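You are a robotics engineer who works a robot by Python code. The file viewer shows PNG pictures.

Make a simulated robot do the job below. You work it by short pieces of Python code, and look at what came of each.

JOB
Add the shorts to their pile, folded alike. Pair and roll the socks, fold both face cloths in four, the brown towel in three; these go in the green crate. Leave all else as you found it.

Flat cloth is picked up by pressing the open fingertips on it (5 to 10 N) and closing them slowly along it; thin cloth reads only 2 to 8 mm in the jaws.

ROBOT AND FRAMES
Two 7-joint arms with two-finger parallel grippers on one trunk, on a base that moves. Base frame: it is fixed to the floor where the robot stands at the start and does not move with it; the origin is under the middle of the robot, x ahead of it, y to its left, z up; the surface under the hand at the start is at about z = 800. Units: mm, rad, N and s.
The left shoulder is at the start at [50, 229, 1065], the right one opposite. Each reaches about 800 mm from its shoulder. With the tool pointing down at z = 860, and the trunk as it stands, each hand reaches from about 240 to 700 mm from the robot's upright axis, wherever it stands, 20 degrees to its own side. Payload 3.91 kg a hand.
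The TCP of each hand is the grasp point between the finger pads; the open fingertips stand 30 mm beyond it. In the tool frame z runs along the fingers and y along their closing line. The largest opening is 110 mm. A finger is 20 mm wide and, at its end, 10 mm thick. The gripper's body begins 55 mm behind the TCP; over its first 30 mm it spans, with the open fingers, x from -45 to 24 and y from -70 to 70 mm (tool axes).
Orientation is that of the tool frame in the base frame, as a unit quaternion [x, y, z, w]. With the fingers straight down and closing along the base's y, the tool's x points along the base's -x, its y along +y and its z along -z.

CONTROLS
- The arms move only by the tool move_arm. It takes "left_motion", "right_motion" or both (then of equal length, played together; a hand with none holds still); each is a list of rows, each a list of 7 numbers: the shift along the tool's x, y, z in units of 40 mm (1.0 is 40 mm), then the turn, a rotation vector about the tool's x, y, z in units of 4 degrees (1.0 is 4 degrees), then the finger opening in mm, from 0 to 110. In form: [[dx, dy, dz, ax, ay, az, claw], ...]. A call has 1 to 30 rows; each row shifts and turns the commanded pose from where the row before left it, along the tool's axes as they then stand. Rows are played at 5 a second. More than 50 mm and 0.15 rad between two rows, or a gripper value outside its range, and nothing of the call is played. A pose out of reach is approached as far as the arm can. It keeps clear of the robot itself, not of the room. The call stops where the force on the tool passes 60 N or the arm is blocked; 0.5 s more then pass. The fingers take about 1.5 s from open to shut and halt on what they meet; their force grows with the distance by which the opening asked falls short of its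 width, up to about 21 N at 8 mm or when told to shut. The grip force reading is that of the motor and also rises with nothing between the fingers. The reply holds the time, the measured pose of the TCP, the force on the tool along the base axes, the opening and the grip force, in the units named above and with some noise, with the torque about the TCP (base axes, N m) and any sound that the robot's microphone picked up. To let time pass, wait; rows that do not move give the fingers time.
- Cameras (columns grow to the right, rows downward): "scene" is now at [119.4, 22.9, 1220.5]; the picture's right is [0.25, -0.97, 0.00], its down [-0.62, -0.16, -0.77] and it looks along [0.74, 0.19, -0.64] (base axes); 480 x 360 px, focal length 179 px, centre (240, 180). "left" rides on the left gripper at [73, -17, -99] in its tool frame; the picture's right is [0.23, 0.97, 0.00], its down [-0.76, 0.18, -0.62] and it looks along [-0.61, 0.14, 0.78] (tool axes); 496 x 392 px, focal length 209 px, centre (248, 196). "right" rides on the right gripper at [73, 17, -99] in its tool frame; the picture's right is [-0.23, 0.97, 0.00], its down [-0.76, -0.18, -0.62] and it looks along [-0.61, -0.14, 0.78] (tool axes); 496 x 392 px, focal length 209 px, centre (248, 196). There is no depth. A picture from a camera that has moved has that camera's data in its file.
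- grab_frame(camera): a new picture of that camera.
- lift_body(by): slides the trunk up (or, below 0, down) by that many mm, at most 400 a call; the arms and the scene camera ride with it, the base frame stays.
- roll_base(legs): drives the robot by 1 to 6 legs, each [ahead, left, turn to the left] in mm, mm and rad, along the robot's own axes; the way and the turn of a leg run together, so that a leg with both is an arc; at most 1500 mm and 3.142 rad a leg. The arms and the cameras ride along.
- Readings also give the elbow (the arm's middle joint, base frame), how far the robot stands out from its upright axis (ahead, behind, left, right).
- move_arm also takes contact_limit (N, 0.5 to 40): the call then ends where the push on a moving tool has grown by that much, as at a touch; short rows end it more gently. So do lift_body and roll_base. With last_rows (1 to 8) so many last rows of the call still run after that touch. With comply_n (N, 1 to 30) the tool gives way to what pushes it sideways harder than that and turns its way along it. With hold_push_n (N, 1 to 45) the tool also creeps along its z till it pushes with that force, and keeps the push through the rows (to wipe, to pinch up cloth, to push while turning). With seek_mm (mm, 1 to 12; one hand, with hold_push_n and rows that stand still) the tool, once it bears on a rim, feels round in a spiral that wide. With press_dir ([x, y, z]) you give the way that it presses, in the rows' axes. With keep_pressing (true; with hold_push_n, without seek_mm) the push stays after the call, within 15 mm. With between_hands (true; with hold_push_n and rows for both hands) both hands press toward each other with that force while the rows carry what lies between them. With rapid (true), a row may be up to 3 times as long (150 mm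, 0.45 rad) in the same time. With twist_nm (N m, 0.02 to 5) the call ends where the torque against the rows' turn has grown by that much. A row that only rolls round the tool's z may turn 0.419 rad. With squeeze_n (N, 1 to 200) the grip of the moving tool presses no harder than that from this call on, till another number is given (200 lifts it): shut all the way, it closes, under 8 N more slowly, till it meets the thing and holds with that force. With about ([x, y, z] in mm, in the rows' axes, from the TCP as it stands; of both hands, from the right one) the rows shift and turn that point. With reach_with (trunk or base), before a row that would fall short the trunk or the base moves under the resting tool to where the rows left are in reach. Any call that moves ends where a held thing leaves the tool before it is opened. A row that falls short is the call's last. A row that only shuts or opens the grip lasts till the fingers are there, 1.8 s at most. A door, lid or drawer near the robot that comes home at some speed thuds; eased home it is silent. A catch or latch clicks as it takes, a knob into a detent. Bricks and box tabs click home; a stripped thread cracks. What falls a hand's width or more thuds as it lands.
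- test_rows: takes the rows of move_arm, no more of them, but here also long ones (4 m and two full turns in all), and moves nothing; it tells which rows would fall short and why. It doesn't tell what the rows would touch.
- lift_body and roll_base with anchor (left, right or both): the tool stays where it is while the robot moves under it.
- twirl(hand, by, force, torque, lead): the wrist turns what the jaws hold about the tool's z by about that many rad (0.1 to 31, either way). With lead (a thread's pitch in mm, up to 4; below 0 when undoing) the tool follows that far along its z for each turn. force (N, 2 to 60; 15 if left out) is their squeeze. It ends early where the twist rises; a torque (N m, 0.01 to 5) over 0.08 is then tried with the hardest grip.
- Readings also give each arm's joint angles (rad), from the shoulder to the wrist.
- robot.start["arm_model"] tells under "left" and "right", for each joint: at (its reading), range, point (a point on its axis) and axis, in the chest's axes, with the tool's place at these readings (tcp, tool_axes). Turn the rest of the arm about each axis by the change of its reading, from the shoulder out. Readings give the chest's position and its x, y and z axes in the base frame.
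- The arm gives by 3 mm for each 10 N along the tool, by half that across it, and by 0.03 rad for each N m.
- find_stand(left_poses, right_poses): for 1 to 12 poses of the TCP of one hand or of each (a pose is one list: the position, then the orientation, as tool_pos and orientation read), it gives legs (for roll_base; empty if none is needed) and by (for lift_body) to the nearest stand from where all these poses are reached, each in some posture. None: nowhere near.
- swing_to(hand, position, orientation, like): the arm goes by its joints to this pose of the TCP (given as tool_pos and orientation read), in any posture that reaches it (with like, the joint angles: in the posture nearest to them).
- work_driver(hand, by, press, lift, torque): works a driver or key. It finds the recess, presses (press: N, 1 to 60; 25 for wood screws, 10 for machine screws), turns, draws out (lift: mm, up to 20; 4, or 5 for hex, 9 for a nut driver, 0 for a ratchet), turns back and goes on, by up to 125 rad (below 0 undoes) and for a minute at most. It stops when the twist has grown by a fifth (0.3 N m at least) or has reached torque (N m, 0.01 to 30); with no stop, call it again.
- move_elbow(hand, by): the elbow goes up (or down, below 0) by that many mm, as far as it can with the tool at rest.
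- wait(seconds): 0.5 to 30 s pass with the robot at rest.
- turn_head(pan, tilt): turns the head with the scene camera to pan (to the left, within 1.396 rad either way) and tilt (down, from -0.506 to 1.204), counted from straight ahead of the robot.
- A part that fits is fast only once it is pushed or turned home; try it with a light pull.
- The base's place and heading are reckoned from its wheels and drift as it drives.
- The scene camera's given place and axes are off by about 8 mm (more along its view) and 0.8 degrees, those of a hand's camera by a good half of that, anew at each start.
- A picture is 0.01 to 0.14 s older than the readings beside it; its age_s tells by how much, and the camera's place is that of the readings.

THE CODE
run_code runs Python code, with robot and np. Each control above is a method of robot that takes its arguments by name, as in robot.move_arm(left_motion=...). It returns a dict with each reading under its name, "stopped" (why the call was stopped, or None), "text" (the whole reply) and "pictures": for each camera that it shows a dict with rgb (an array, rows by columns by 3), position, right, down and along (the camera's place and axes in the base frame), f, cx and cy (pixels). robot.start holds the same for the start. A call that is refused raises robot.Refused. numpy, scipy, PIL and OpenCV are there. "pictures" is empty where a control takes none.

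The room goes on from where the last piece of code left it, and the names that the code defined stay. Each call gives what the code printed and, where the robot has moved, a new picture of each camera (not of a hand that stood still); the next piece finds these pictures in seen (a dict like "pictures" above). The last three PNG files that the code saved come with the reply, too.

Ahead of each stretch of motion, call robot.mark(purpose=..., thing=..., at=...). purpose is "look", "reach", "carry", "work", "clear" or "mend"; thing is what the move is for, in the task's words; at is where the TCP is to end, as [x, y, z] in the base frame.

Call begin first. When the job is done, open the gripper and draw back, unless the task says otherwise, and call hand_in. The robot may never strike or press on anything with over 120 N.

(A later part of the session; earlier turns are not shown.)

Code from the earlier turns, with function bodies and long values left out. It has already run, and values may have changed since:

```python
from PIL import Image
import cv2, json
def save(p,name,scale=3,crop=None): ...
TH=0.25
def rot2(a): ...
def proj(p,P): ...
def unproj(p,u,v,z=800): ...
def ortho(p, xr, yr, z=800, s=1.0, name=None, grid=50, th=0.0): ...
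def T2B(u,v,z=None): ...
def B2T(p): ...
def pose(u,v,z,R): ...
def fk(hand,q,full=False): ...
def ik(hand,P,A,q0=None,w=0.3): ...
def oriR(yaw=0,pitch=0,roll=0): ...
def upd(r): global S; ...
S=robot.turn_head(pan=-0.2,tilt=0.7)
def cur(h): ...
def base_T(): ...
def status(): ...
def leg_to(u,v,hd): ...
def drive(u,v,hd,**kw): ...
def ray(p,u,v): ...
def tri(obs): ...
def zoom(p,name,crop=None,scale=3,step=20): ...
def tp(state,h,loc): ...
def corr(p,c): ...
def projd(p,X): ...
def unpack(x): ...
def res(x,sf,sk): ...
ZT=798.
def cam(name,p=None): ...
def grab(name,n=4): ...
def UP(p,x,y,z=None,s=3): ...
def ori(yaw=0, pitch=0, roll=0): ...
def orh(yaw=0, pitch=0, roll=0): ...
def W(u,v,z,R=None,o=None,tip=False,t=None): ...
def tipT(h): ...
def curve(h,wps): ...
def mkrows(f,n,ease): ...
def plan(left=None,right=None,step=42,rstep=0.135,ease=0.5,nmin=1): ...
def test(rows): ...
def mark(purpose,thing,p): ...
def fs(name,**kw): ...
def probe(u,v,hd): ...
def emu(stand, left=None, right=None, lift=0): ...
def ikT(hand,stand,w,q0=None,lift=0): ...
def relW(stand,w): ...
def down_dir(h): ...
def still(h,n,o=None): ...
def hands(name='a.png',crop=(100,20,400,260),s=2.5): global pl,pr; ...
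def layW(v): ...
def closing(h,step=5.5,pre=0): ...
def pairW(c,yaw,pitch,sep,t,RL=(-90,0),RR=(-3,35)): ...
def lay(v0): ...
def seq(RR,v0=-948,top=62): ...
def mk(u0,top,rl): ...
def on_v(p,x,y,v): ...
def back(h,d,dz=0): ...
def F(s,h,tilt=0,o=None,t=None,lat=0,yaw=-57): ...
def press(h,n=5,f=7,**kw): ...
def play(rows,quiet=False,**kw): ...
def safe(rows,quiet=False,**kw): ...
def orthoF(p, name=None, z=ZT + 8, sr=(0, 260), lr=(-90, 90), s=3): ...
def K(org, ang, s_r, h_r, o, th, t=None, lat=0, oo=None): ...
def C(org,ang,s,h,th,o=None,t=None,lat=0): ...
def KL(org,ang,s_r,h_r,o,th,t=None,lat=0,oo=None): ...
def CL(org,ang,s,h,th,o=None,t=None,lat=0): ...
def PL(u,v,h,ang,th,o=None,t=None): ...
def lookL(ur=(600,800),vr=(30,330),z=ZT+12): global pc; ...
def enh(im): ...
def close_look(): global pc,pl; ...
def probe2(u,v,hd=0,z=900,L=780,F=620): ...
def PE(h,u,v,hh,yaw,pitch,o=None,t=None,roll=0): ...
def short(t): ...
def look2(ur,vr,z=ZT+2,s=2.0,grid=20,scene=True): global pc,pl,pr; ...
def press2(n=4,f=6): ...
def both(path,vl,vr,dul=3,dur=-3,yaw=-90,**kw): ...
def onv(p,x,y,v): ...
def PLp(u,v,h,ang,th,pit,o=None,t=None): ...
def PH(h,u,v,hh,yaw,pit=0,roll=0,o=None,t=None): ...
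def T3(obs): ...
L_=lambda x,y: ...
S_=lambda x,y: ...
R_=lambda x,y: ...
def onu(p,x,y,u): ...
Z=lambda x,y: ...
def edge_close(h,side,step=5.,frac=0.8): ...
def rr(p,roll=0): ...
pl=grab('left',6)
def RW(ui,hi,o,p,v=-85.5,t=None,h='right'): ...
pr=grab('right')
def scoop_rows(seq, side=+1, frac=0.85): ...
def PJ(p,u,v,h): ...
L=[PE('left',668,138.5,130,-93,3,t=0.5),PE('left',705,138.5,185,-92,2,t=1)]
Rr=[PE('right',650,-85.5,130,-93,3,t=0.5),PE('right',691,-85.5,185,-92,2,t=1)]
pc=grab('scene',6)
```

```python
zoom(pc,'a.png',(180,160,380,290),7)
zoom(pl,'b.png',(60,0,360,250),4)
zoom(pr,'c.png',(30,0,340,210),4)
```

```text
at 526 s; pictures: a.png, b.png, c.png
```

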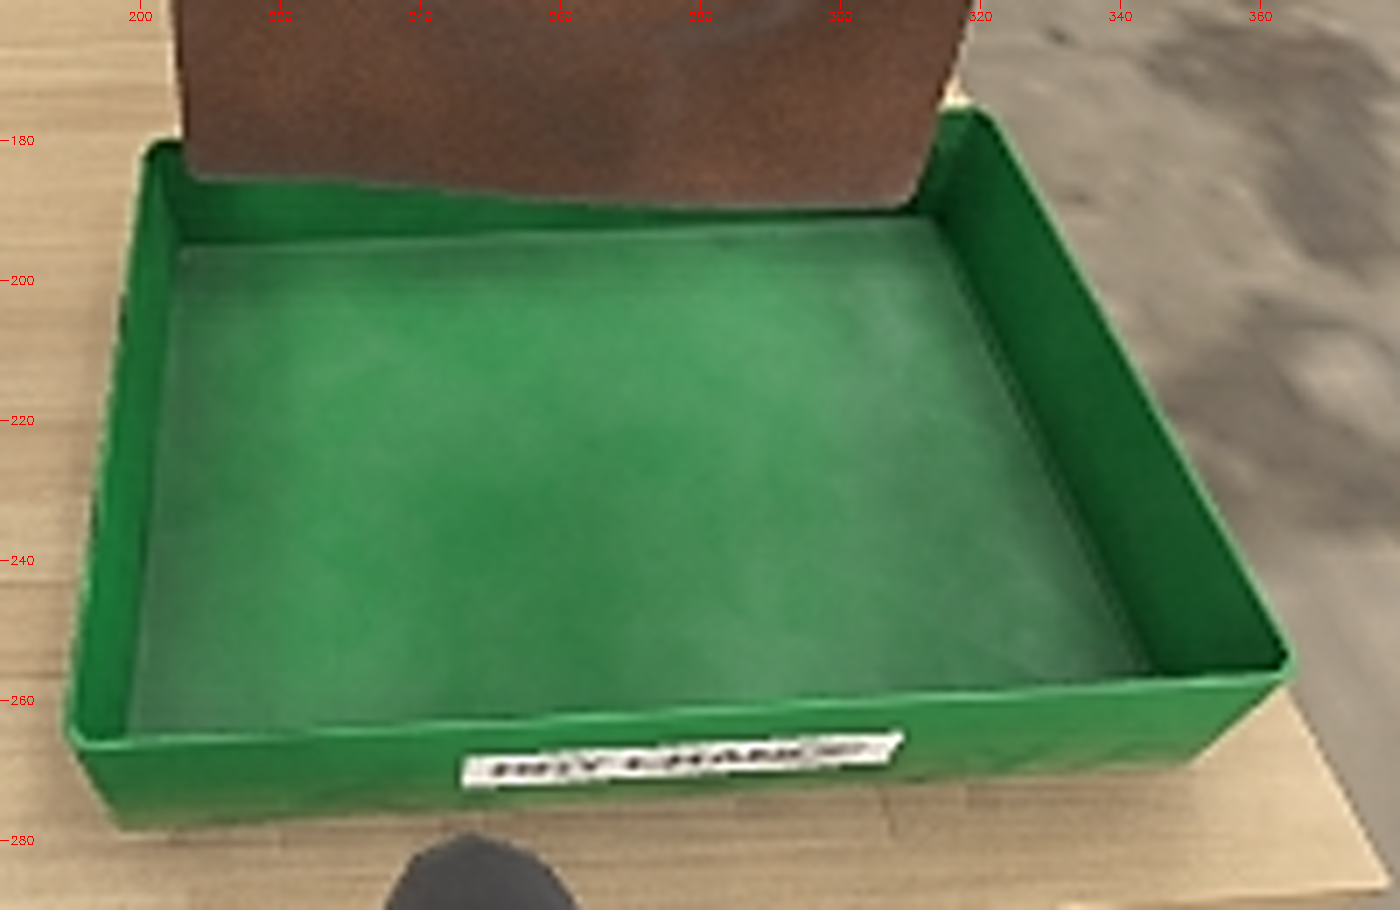

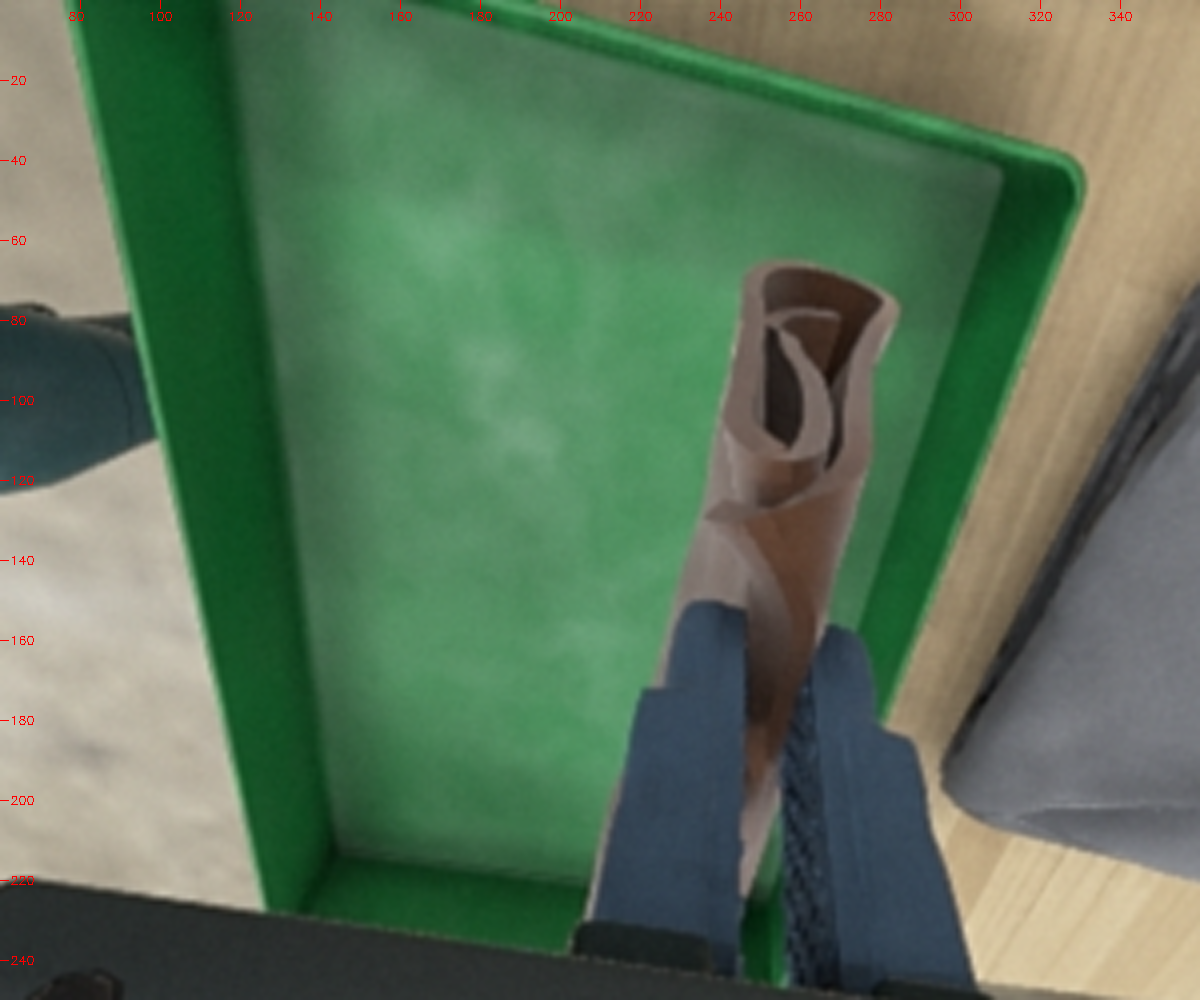

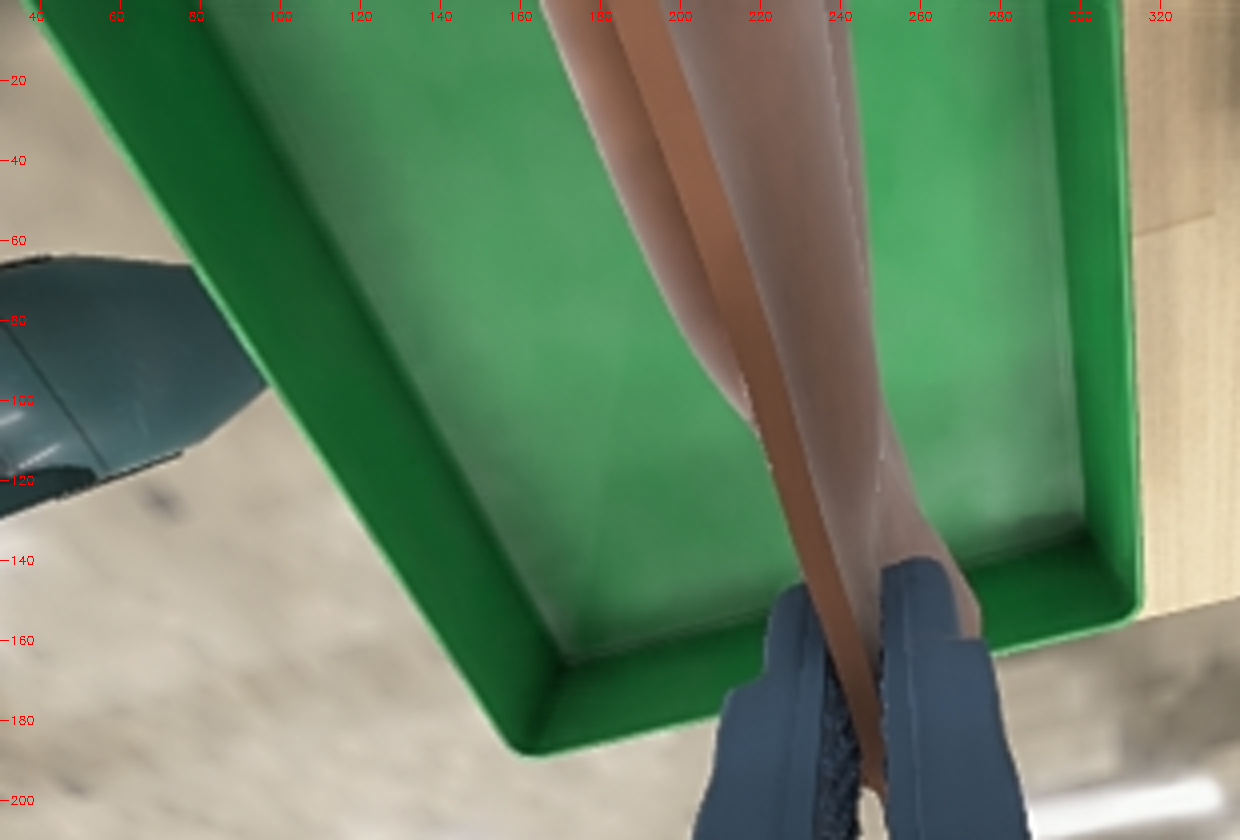

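```python
print('rim far-left',T3([(pc,200.5,180.3),(pl,331.5,40)]))
print('rim near-right',T3([(pc,365.5,256),(pr,160.5,190.5)]))
print('rim far-right',T3([(pc,320.8,174.8),(pr,315.5,154.5)]))
print('floor far-left',T3([(pc,206,195),(pl,311,41.5)]))
print('floor far-right',T3([(pc,313.5,191),(pr,301,133)]))
print('floor near-right',T3([(pl,142.5,214),(pr,171,166)]))
for z in (880,890):
  print(z,'scene rim',[UP(pc,*xy,z,s=1)[:2] for xy in [(189,267),(365.5,256),(320.8,174.8),(200.5,180.3)]])
  print(z,'left rim',[UP(pl,*xy,z,s=1)[:2] for xy in [(76.5,0),(125.5,227),(331.5,40),(283,180),(195,0)]])
  print(z,'right rim',[UP(pr,*xy,z,s=1)[:2] for xy in [(35,0),(160.5,190.5),(315.5,154.5),(311,0)]])
z=802
print('floor scene',[UP(pc,*xy,z,s=1)[:2] for xy in [(206,195),(313.5,191),(345,256),(198.5,264)]])
print('floor left',[UP(pl,*xy,z,s=1)[:2] for xy in [(311,41.5),(142.5,214),(116,0),(275,160)]])
print('floor right',[UP(pr,*xy,z,s=1)[:2] for xy in [(301,133),(171,166),(80,0),(292,0)]])
print('base of wall',[UP(pc,*xy,798,s=1)[:2] for xy in [(197,278.5),(350,269)]])
```

```text
rim far-left (array([ 821.4, -803.9,   82.5]), [(np.float64(-0.2), np.float64(0.1)), (np.float64(-0.1), np.float64(0.9))])
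rim near-right (array([  524.3, -1246.8,    88. ]), [(np.float64(0.8), np.float64(-0.1)), (np.float64(-0.2), np.float64(-0.9))])
rim far-right (array([  815.6, -1242.5,    94.4]), [(np.float64(0.7), np.float64(-0.2)), (np.float64(-0.1), np.float64(-1.4))])
floor far-left (array([ 818. , -810.9,    3.6]), [(np.float64(-0.9), np.float64(0.2)), (np.float64(-0.3), np.float64(2.9))])
floor far-right (array([  811.6, -1238.9,    10.2]), [(np.float64(0.5), np.float64(-0.1)), (np.float64(-0.0), np.float64(-1.0))])
floor near-right (array([  522.8, -1249.5,    -4.4]), [(np.float64(-0.7), np.float64(0.2)), (np.float64(0.7), np.float64(-0.4))])
880 scene rim [array([ 524.3, -806.4]), array([  526.3, -1249. ]), array([  827.3, -1248.6]), array([ 822.2, -804.7])]
880 left rim [array([ 519.8, -831.2]), array([  523.6, -1206.8]), array([ 821.3, -803. ]), array([  827.4, -1018. ]), array([ 650.8, -802.5])]
880 right rim [array([ 519.9, -973.9]), array([  519.7, -1252.6]), array([  819., -1253.]), array([  821.1, -1046.9])]
890 scene rim [array([ 520.6, -808.9]), array([  522.6, -1241.8]), array([  817. , -1241.4]), array([ 812. , -807.2])]
890 left rim [array([ 525.6, -830.9]), array([  529.3, -1195. ]), array([ 817.9, -803.5]), array([  823.9, -1012. ]), array([ 652.7, -803. ])]
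890 right rim [array([ 526.3, -976.1]), array([  526.1, -1246.3]), array([  816.3, -1246.7]), array([  818.3, -1046.9])]
floor scene [array([ 818.8, -814.4]), array([  816.5, -1240.3]), array([  558.3, -1244.4]), array([ 559.4, -813.1])]
floor left [array([ 816.9, -807.4]), array([  528.5, -1239.7]), array([ 528.3, -822. ]), array([  821.8, -1018.7])]
floor right [array([  812.7, -1244. ]), array([  525. , -1245.9]), array([ 528.4, -970.8]), array([  815.9, -1040.5])]
base of wall [array([ 522.5, -812.3]), array([  523.2, -1243.8])]
at 526 s; pictures: none, as the robot has not moved
```

```python
def TW(path,vl=-953,vr=-1178,dl=2,dr=-2,yaw=-90,**kw):
    return plan(left=[PE('left',u+dl,vl,h,yaw,p,o=o,t=t) for u,h,p,o,t in path],right=[PE('right',u+dr,vr,h,yaw,p,o=o,t=t) for u,h,p,o,t in path],**kw)
mark('carry','brown towel',(640,-953,ZT+56))
L=[PE('left',770,-930,268,-90,2,t=0.3),PE('left',792,-953,205,-90,2,t=0.55),PE('left',787,-953,165,-90,3,t=0.72),PE('left',767,-953,138,-90,6,t=0.86),PE('left',740,-953,108,-90,9,t=1)]
Rr=[PE('right',764,-1155,268,-90,2,t=0.3),PE('right',788,-1178,205,-90,2,t=0.55),PE('right',783,-1178,167,-90,3,t=0.72),PE('right',763,-1178,140,-90,6,t=0.86),PE('right',736,-1178,110,-90,9,t=1)]
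rows=plan(left=L,right=Rr,step=20,ease=0.4); print(len(rows['left']))
safe(rows)
look2((500,860),(-1270,-780),z=ZT+15,s=1.5,grid=20)
zoom(pc,'a.png',(180,130,380,290),6)
```

```text
20
t 530.4 stopped None base [ 2.302e+02 -9.249e+02 -6.000e-01] chest z 1187.8
  left [ 735.4 -953.4  939. ] yaw,pitch,roll [-90.1   8.7  -0.1] open 8.1 grip 14.8 F [-0.1  0.3  0.1] q [ 1.51  0.14 -1.68  1.38  1.38 -1.4  -0.3 ]
  right [  730.9 -1177.5   937.5] yaw,pitch,roll [-89.9   9.    0.2] open 6.6 grip 17.1 F [0.1 0.2 0. ] q [ 1.38  0.89 -1.52  1.73 -1.82  1.39 -0.73]
at 531 s; pictures: scene, right, left, o1.png, a.png
```

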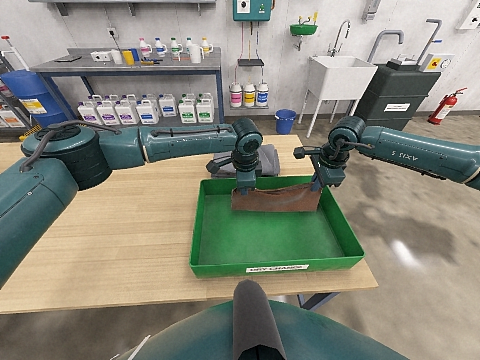

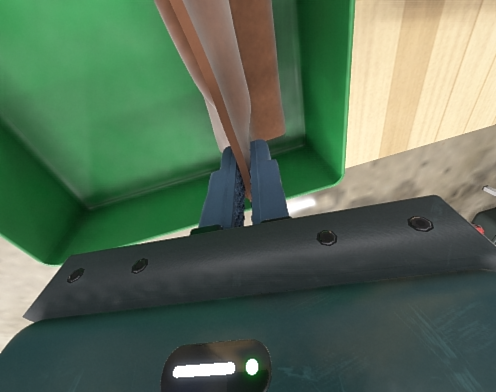

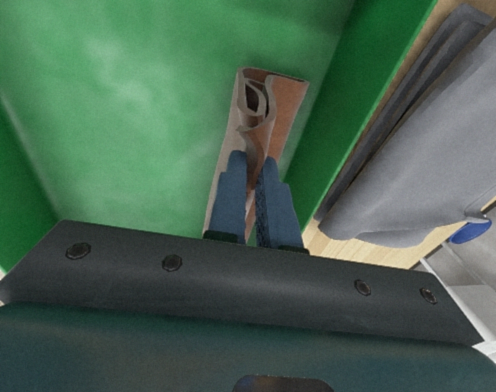

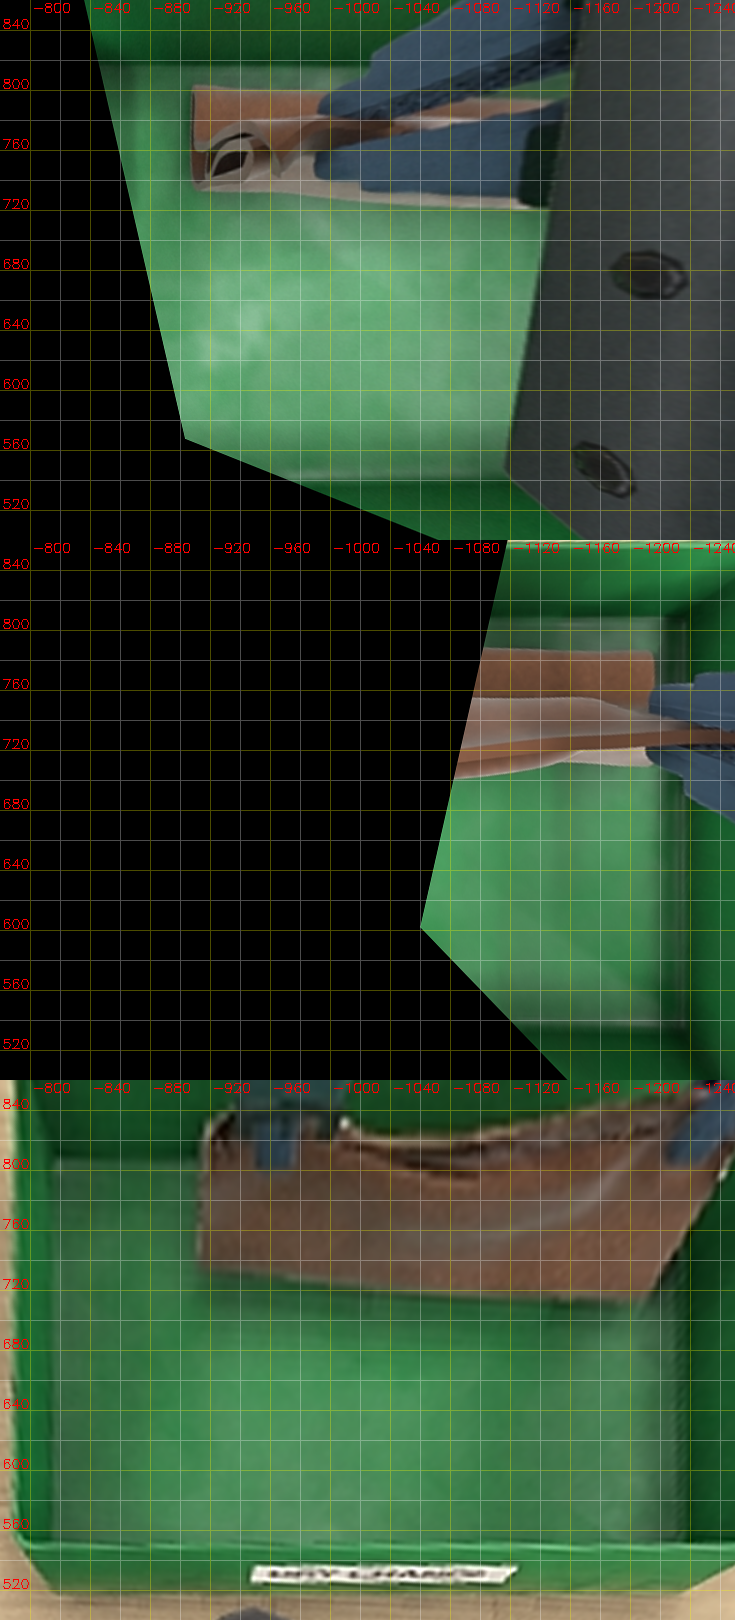

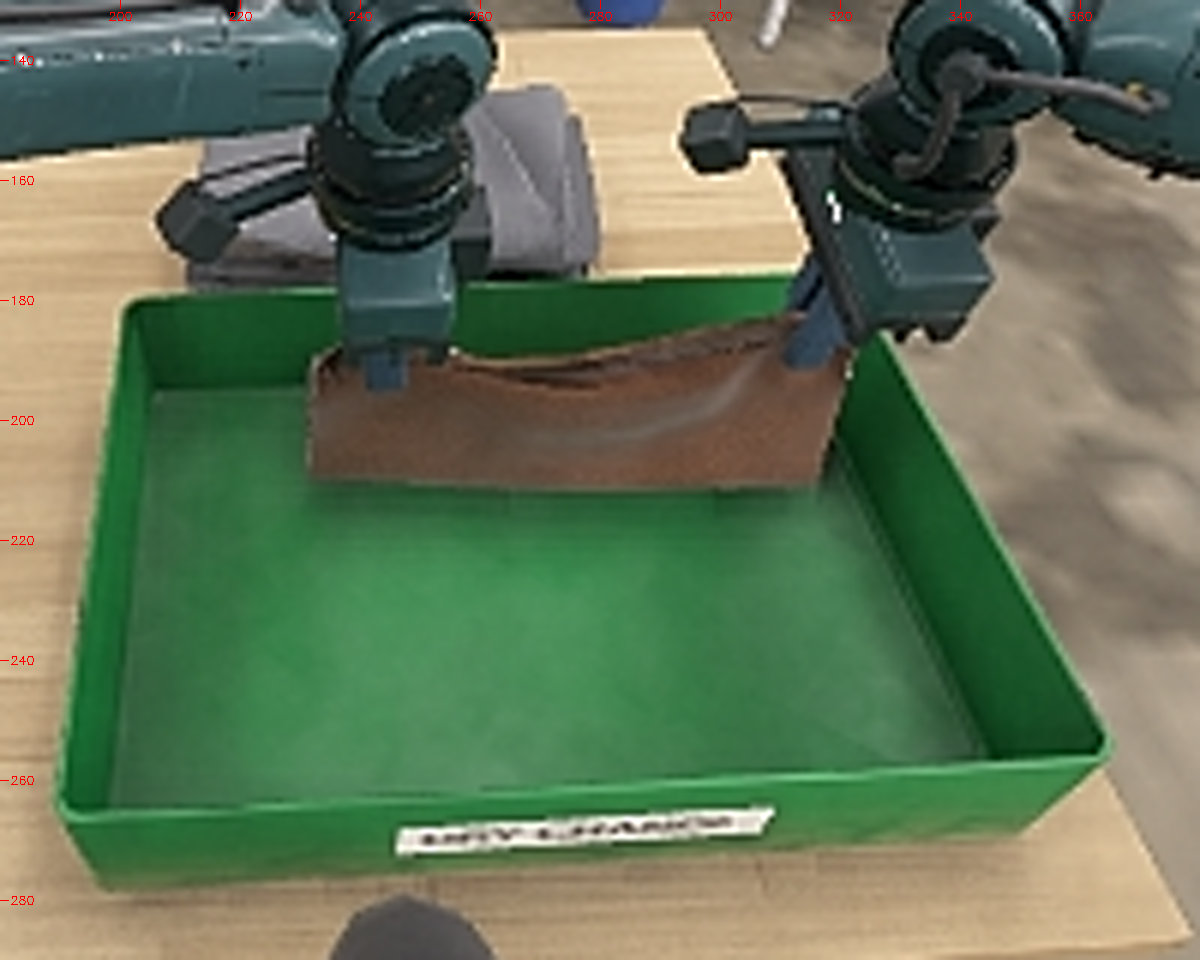

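```python
L=[PE('left',702,-953,68,-90,14,t=0.45),PE('left',672,-953,42,-90,18,t=0.78),PE('left',654,-953,27,-90,20,t=1)]
Rr=[PE('right',692,-1178,70,-90,12,t=0.45),PE('right',659,-1178,44,-90,15,t=0.78),PE('right',638,-1178,28,-90,16,t=1)]
safe(plan(left=L,right=Rr,step=18,ease=0.4))
look2((500,860),(-1270,-780),z=ZT+15,s=1.5,grid=20)
zoom(pc,'a.png',(180,150,380,290),6)
Image.fromarray(np.hstack([zoom(pl,None,(130,40,400,260),3),zoom(pr,None,(130,40,400,260),3)])).save('b.png')
```

```text
t 533.2 stopped None base [ 2.302e+02 -9.249e+02 -6.000e-01] chest z 1189.3
  left [ 644.1 -952.8  856.1] yaw,pitch,roll [-89.9  20.3   0. ] open 7.9 grip 13.7 F [-0.1  0.7 -0.3] q [ 1.38  0.17 -1.87  1.76  0.95 -1.34  0.2 ]
  right [  630.3 -1178.3   853.9] yaw,pitch,roll [-90.   15.9  -0.2] open 6.6 grip 17.1 F [0.6 0.4 0.2] q [ 1.17  1.08 -1.65  2.11 -2.23  1.18 -0.41]
at 533 s; pictures: scene, right, left, o1.png, a.png, b.png
```

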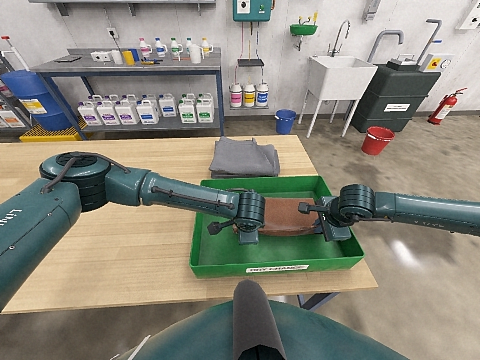

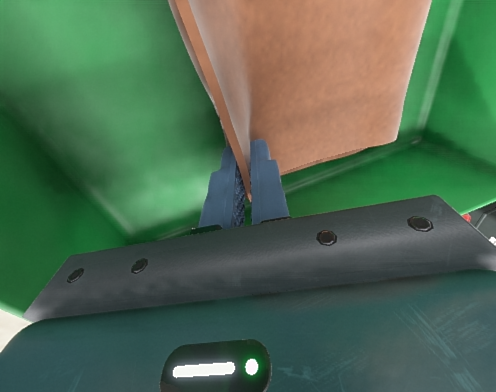

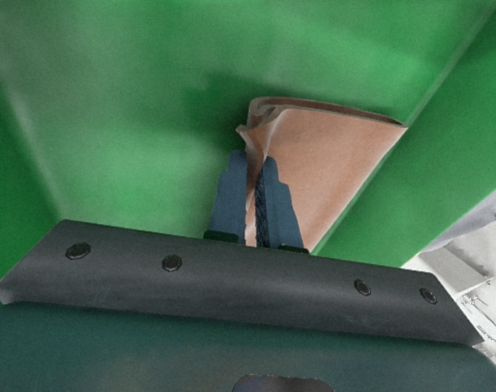

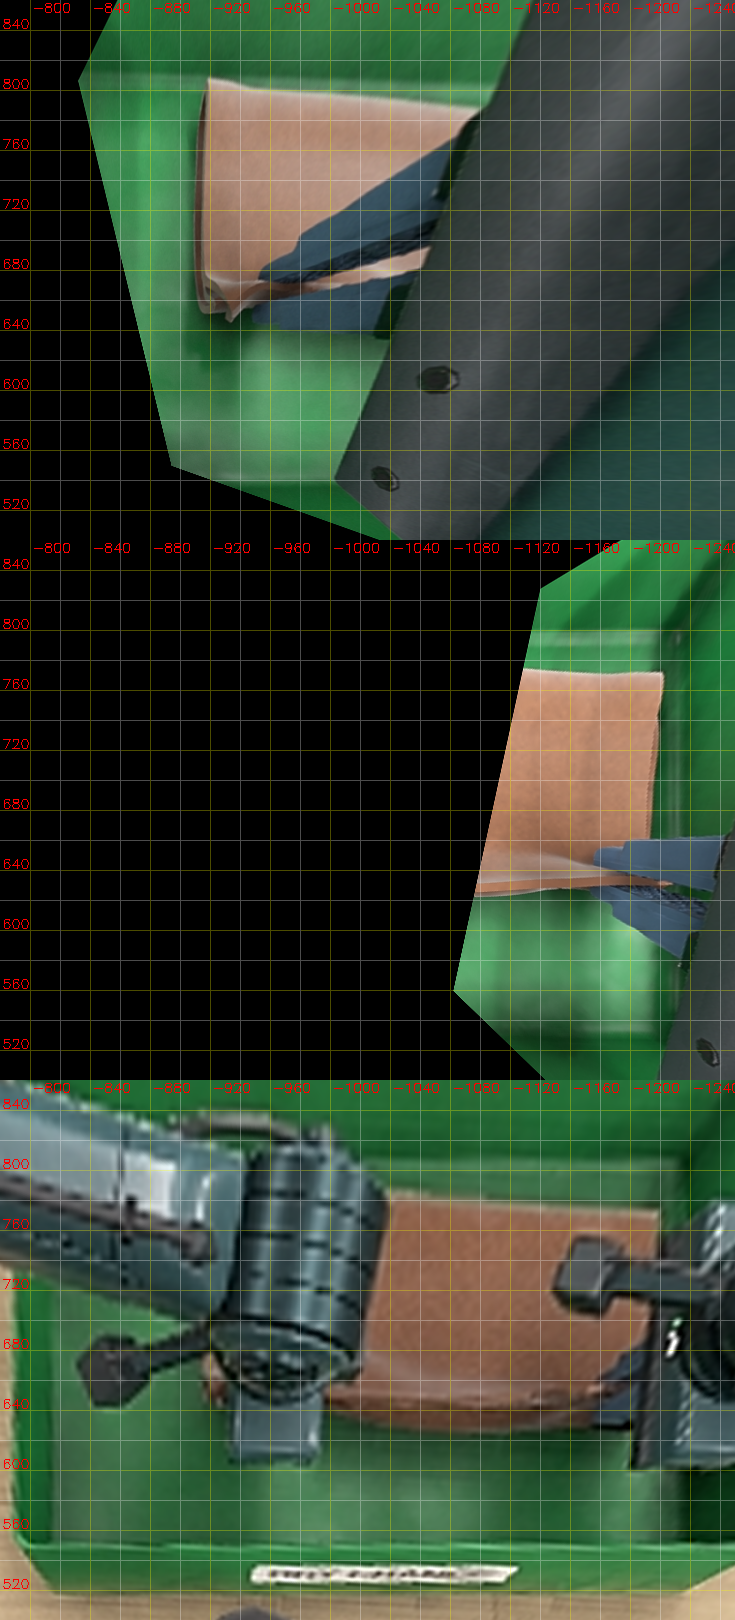

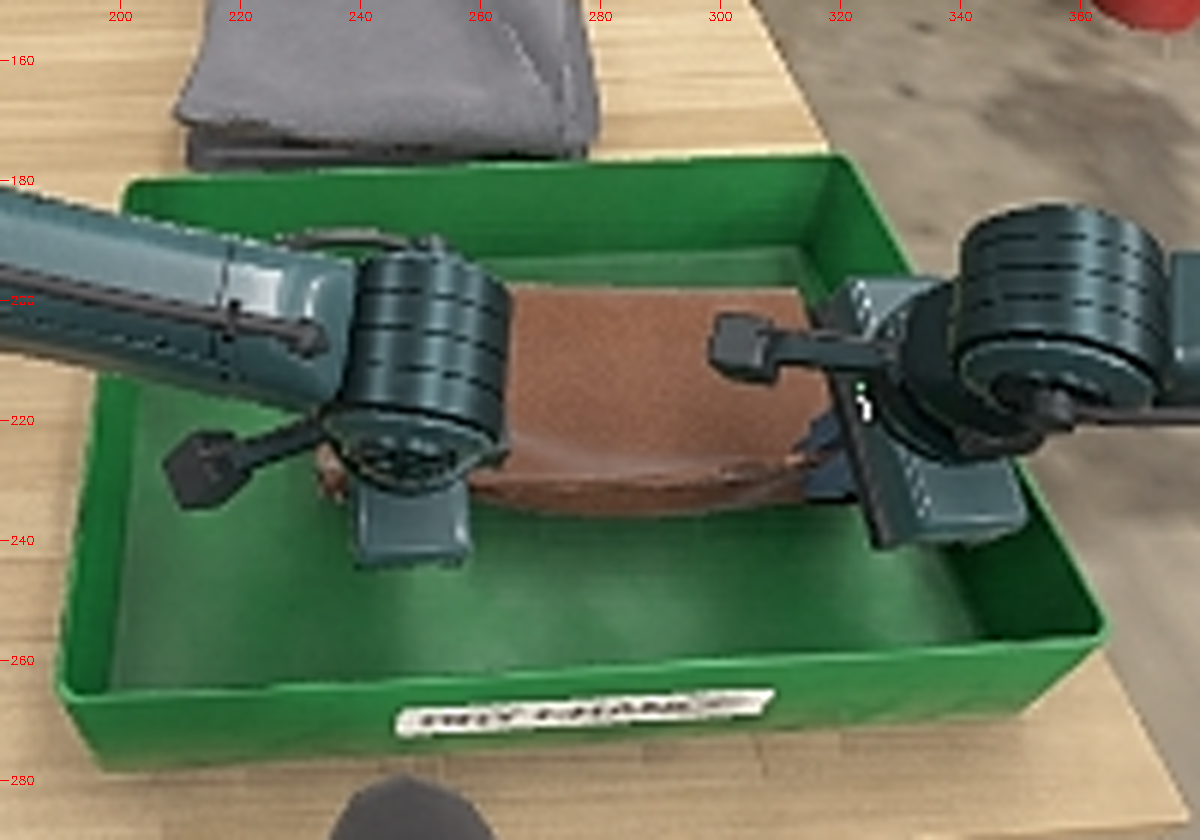

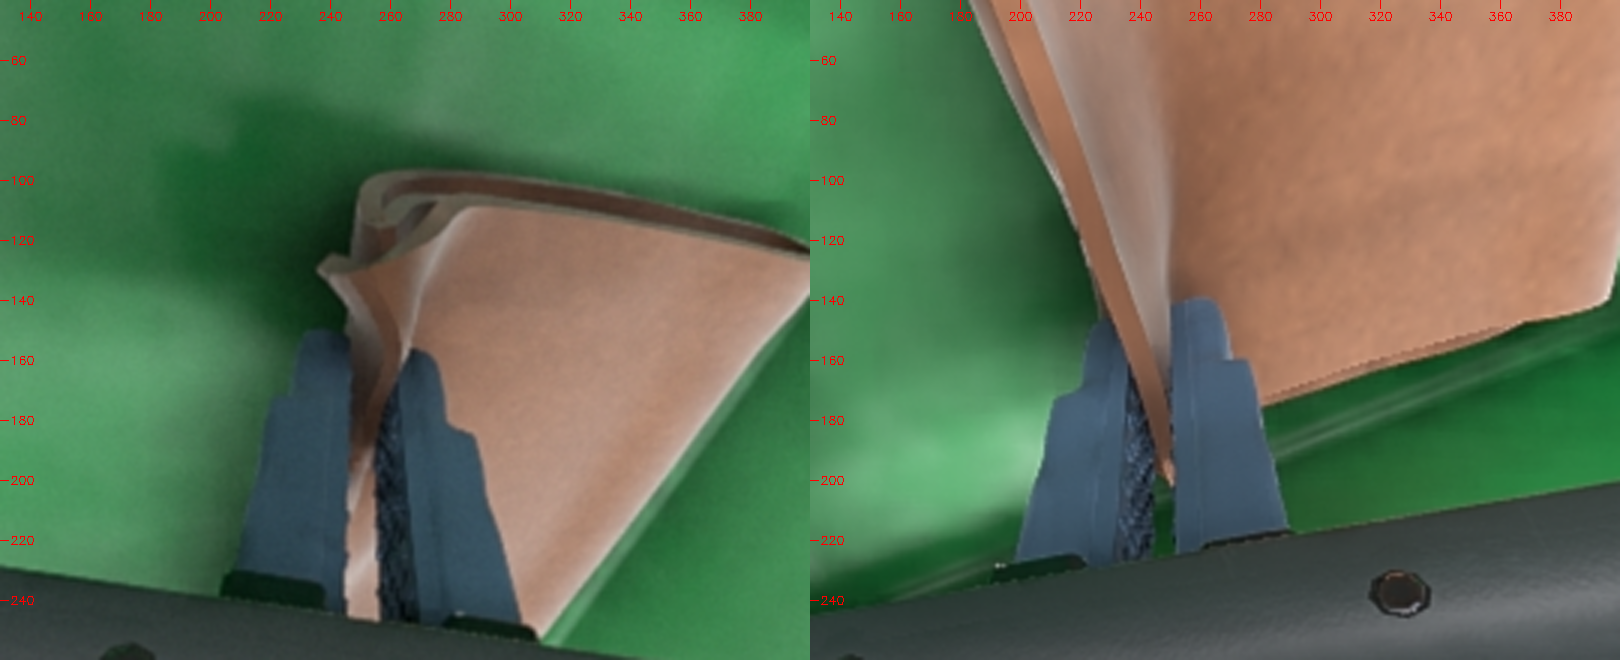

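```python
mark('clear','brown towel',(630,-953,ZT+90))
L=[PE('left',650,-953,29,-90,20,o=22,t=0.25),PE('left',644,-953,33,-90,20,o=46,t=0.6),PE('left',638,-953,62,-90,18,o=46,t=1)]
Rr=[PE('right',635,-1178,30,-90,16,o=22,t=0.25),PE('right',631,-1178,35,-90,15,o=46,t=0.6),PE('right',624,-1178,64,-90,14,o=46,t=1)]
safe(plan(left=L,right=Rr,step=12,ease=0.2,nmin=9))
look2((500,860),(-1270,-780),z=ZT+15,s=1.5,grid=20)
zoom(pc,'a.png',(180,150,380,290),6)
Image.fromarray(np.hstack([zoom(pl,None,(130,40,400,260),3),zoom(pr,None,(130,40,400,260),3)])).save('b.png')
```

```text
t 535.5 stopped None base [ 2.302e+02 -9.249e+02 -6.000e-01] chest z 1189.5
  left [ 629.2 -952.5  892.1] yaw,pitch,roll [-89.9  18.4   0.2] open 46.0 grip 0.1 F [ 0.1  0.5 -0.3] q [ 1.44  0.19 -1.82  1.85  1.04 -1.4   0.21]
  right [  616.  -1178.2   891.1] yaw,pitch,roll [-90.3  14.    0.1] open 46.2 grip 0.1 F [ 0.1  0.2 -0.3] q [ 1.23  1.14 -1.61  2.2  -2.12  1.27 -0.43]
at 536 s; pictures: scene, right, left, o1.png, a.png, b.png
```

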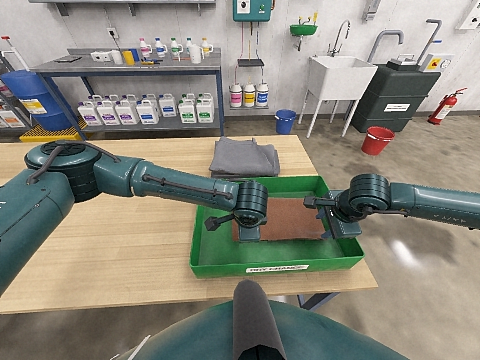

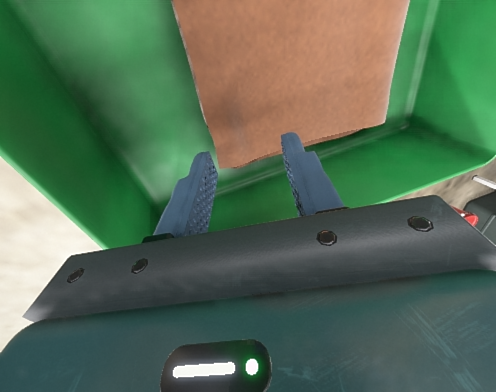

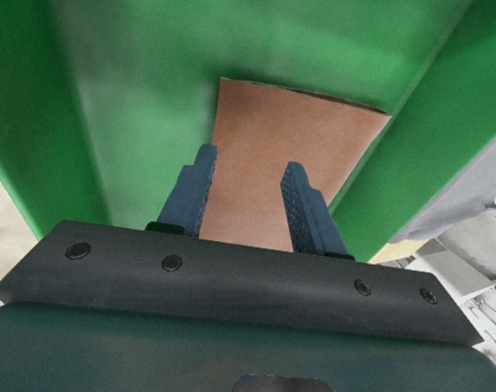

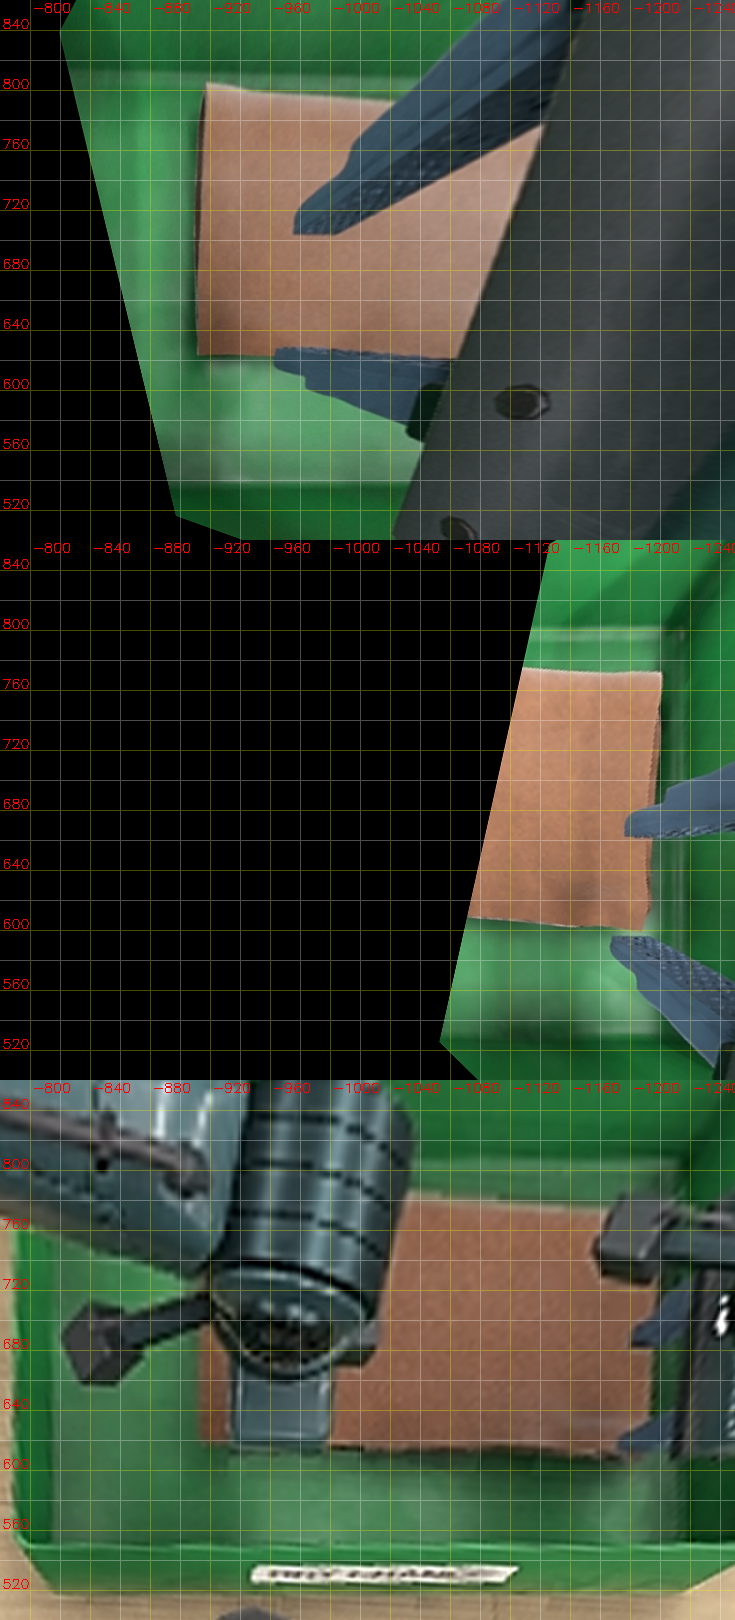

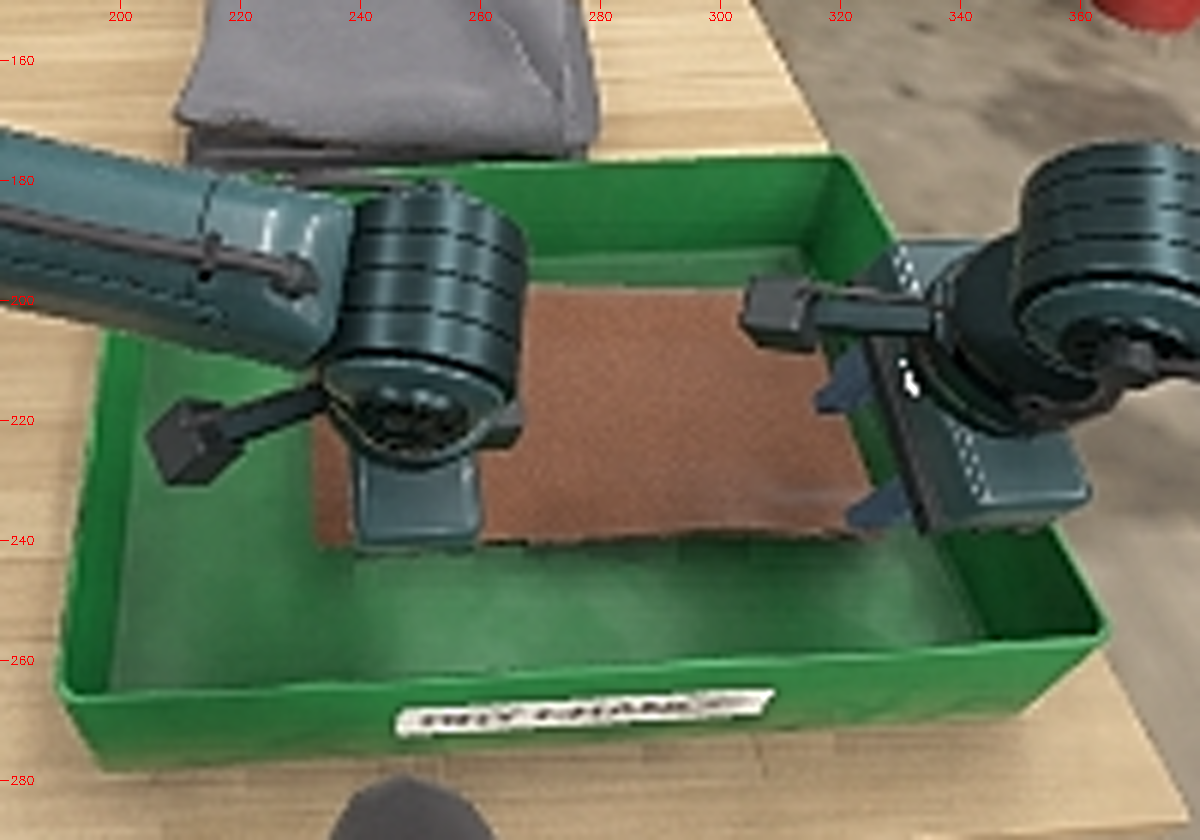

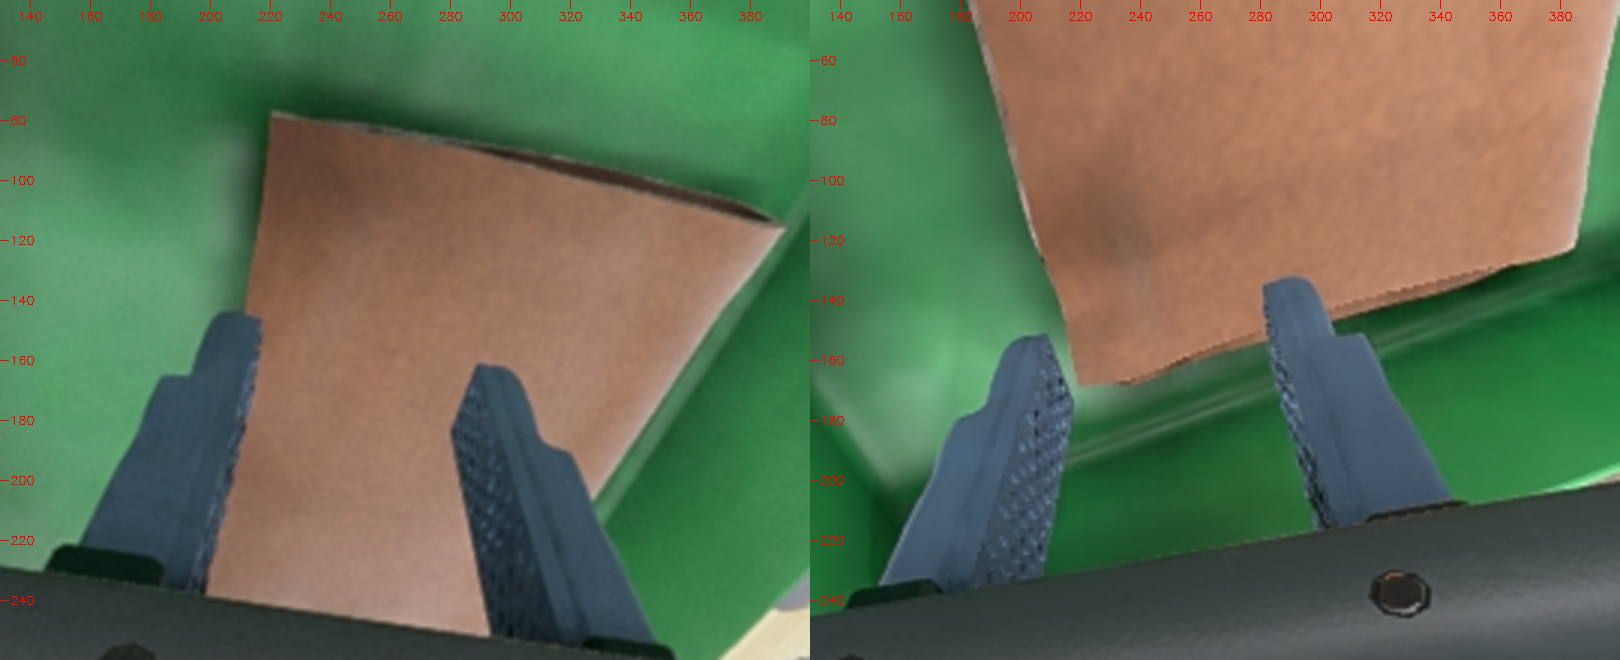

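```python
def GR(h,u,v,hh,tilt,yaw=0,o=None,t=None): return PH(h,u,v,hh,yaw,0,tilt,o=o,t=t)
for stand in [(225,430,0),(260,390,15),(270,380,25),(290,340,35),(240,380,25)]:
    for name,(ul,ur) in {'L white/R blue':(575,776),'L blue/R white':(776,575)}.items():
        res=[]
        for h,u in (('left',ul),('right',ur)):
            seq=[GR(h,u,470,150,10),GR(h,u,480,10,20),GR(h,u,485,10,30),GR(h,u,485,10,40),GR(h,u,500,200,25)]
            res.append(short(emu(stand,**{h:seq})))
        print(stand,name,res)
```

```text
(225, 430, 0) L white/R blue ['every row is in reach', 'every row is in reach']
(225, 430, 0) L blue/R white ['left hand would fall short: row 4 (row 4: joint 2 at its end (1 is at the shoulder); short by 4.0 mm and 0.105 rad; another posture of the arm reaches the last pose; with reach_with the robot looks for a place from which the rows are in reach)', 'right hand would fall short: row 1, 2, 3, 4, 5 (row 1: the arm would meet the other arm; short by 185.0 mm and 0.96 rad; the last pose is in reach with the trunk moved by -150.0 mm; with reach_with the robot looks for a place from which the rows are in reach)']
(260, 390, 15) L white/R blue ['every row is in reach', 'every row is in reach']
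(260, 390, 15) L blue/R white ['left hand would fall short: row 3, 4, 5 (row 3: joint 2 at its end (1 is at the shoulder); short by 2.0 mm and 0.07 rad; another posture of the arm reaches the last pose; with reach_with the robot looks for a place from which the rows are in reach)', 'right hand would fall short: row 1, 2, 3, 4, 5 (row 1: the arm would meet the other arm; short by 105.0 mm and 0.524 rad; the last pose is in reach with the trunk moved by -150.0 mm; with reach_with the robot looks for a place from which the rows are in reach)']
(270, 380, 25) L white/R blue ['every row is in reach', 'every row is in reach']
(270, 380, 25) L blue/R white ['left hand would fall short: row 2, 3, 4, 5 (row 2: joint 2 at its end (1 is at the shoulder); short by 106.0 mm and 0.14 rad; no clear posture reaches the last pose from here; it does with the base 100.0 mm ahead and 0.0 to the left; it does with the tool turn', 'right hand would fall short: row 1, 2, 3, 4, 5 (row 1: the arm would meet the other arm; short by 65.0 mm and 0.314 rad; the last pose is in reach with the trunk moved by -150.0 mm; with reach_with the robot looks for a place from which the rows are in reach)']
(290, 340, 35) L white/R blue ['every row is in reach', 'every row is in reach']
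(290, 340, 35) L blue/R white ['left hand would fall short: row 1, 2, 3, 4, 5 (row 1: joint 2 at its end (1 is at the shoulder); short by 15.0 mm and 0.07 rad; no clear posture reaches the last pose from here; it does with the base 0.0 mm ahead and -100.0 to the left; it does with the tool t', 'right hand would fall short: row 1, 2, 3, 5 (row 1: the arm would meet the other arm; short by 54.0 mm and 0.244 rad; the last pose is in reach with the trunk moved by -150.0 mm; with reach_with the robot looks for a place from which the rows are in reach)']
(240, 380, 25) L white/R blue ['every row is in reach', 'every row is in reach']
(240, 380, 25) L blue/R white ['left hand would fall short: row 1, 2, 3, 4, 5 (row 1: joint 2 at its end (1 is at the shoulder); short by 20.0 mm and 0.105 rad; no clear posture reaches the last pose from here; it does with the base 100.0 mm ahead and 0.0 to the left; it does with the tool t', 'right hand would fall short: row 1, 2, 3, 4, 5 (row 1: the arm would meet the other arm; short by 49.0 mm and 0.262 rad; the last pose is in reach with the trunk moved by -150.0 mm; with reach_with the robot looks for a place from which the rows are in reach)']
at 536 s; pictures: scene
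```

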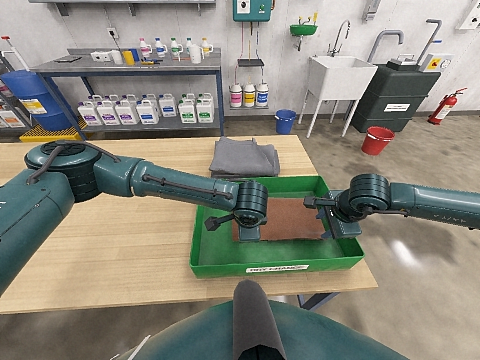

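```python
bu,bv,_=base_T()
mark('clear','brown towel',(bu+345,bv+45,ZT+200))
L=[PE('left',630,-950,125,-75,12,o=50,t=0.35),GR('left',bu+345,bv+45,175,12,o=60,t=1)]
Rr=[PE('right',630,-1172,125,-75,10,o=50,t=0.35),GR('right',bu+490,bv-150,175,12,o=60,t=1)]
rows=plan(left=L,right=Rr,step=35); print(len(rows['left']))
safe(rows)
print(B2T(S['left_elbow']),B2T(S['right_elbow']),[S[k] for k in S if 'stand' in k])
pc=grab('scene',6); ortho(pc,(500,860),(-1270,-780),z=ZT+15,s=2,th=TH,grid=20,name='a.png');
```

```text
20
t 540.0 stopped None base [ 2.302e+02 -9.249e+02 -6.000e-01] chest z 1188.4
  left [ 576.1 -886.3 1005.8] yaw,pitch,roll [-0.2 -0.1 12. ] open 58.1 grip 0.0 F [-0.3  0.2  0.6] q [ 1.62  0.31 -1.61  1.97  1.63 -1.74  1.67]
  right [  719.9 -1080.2  1001.7] yaw,pitch,roll [ 0.6 -0.3 12.1] open 58.3 grip 0.0 F [0.1 0.4 0.1] q [ 1.49  0.72 -1.46  1.65 -1.49  1.47 -2.24]
[ 587.34247686 -625.76435251 1202.1       ] [  523.08989087 -1346.26668089  1171.        ] [[540.0, 300.0, 350.0, 480.0]]
at 540 s; pictures: scene, right, left, a.png
```

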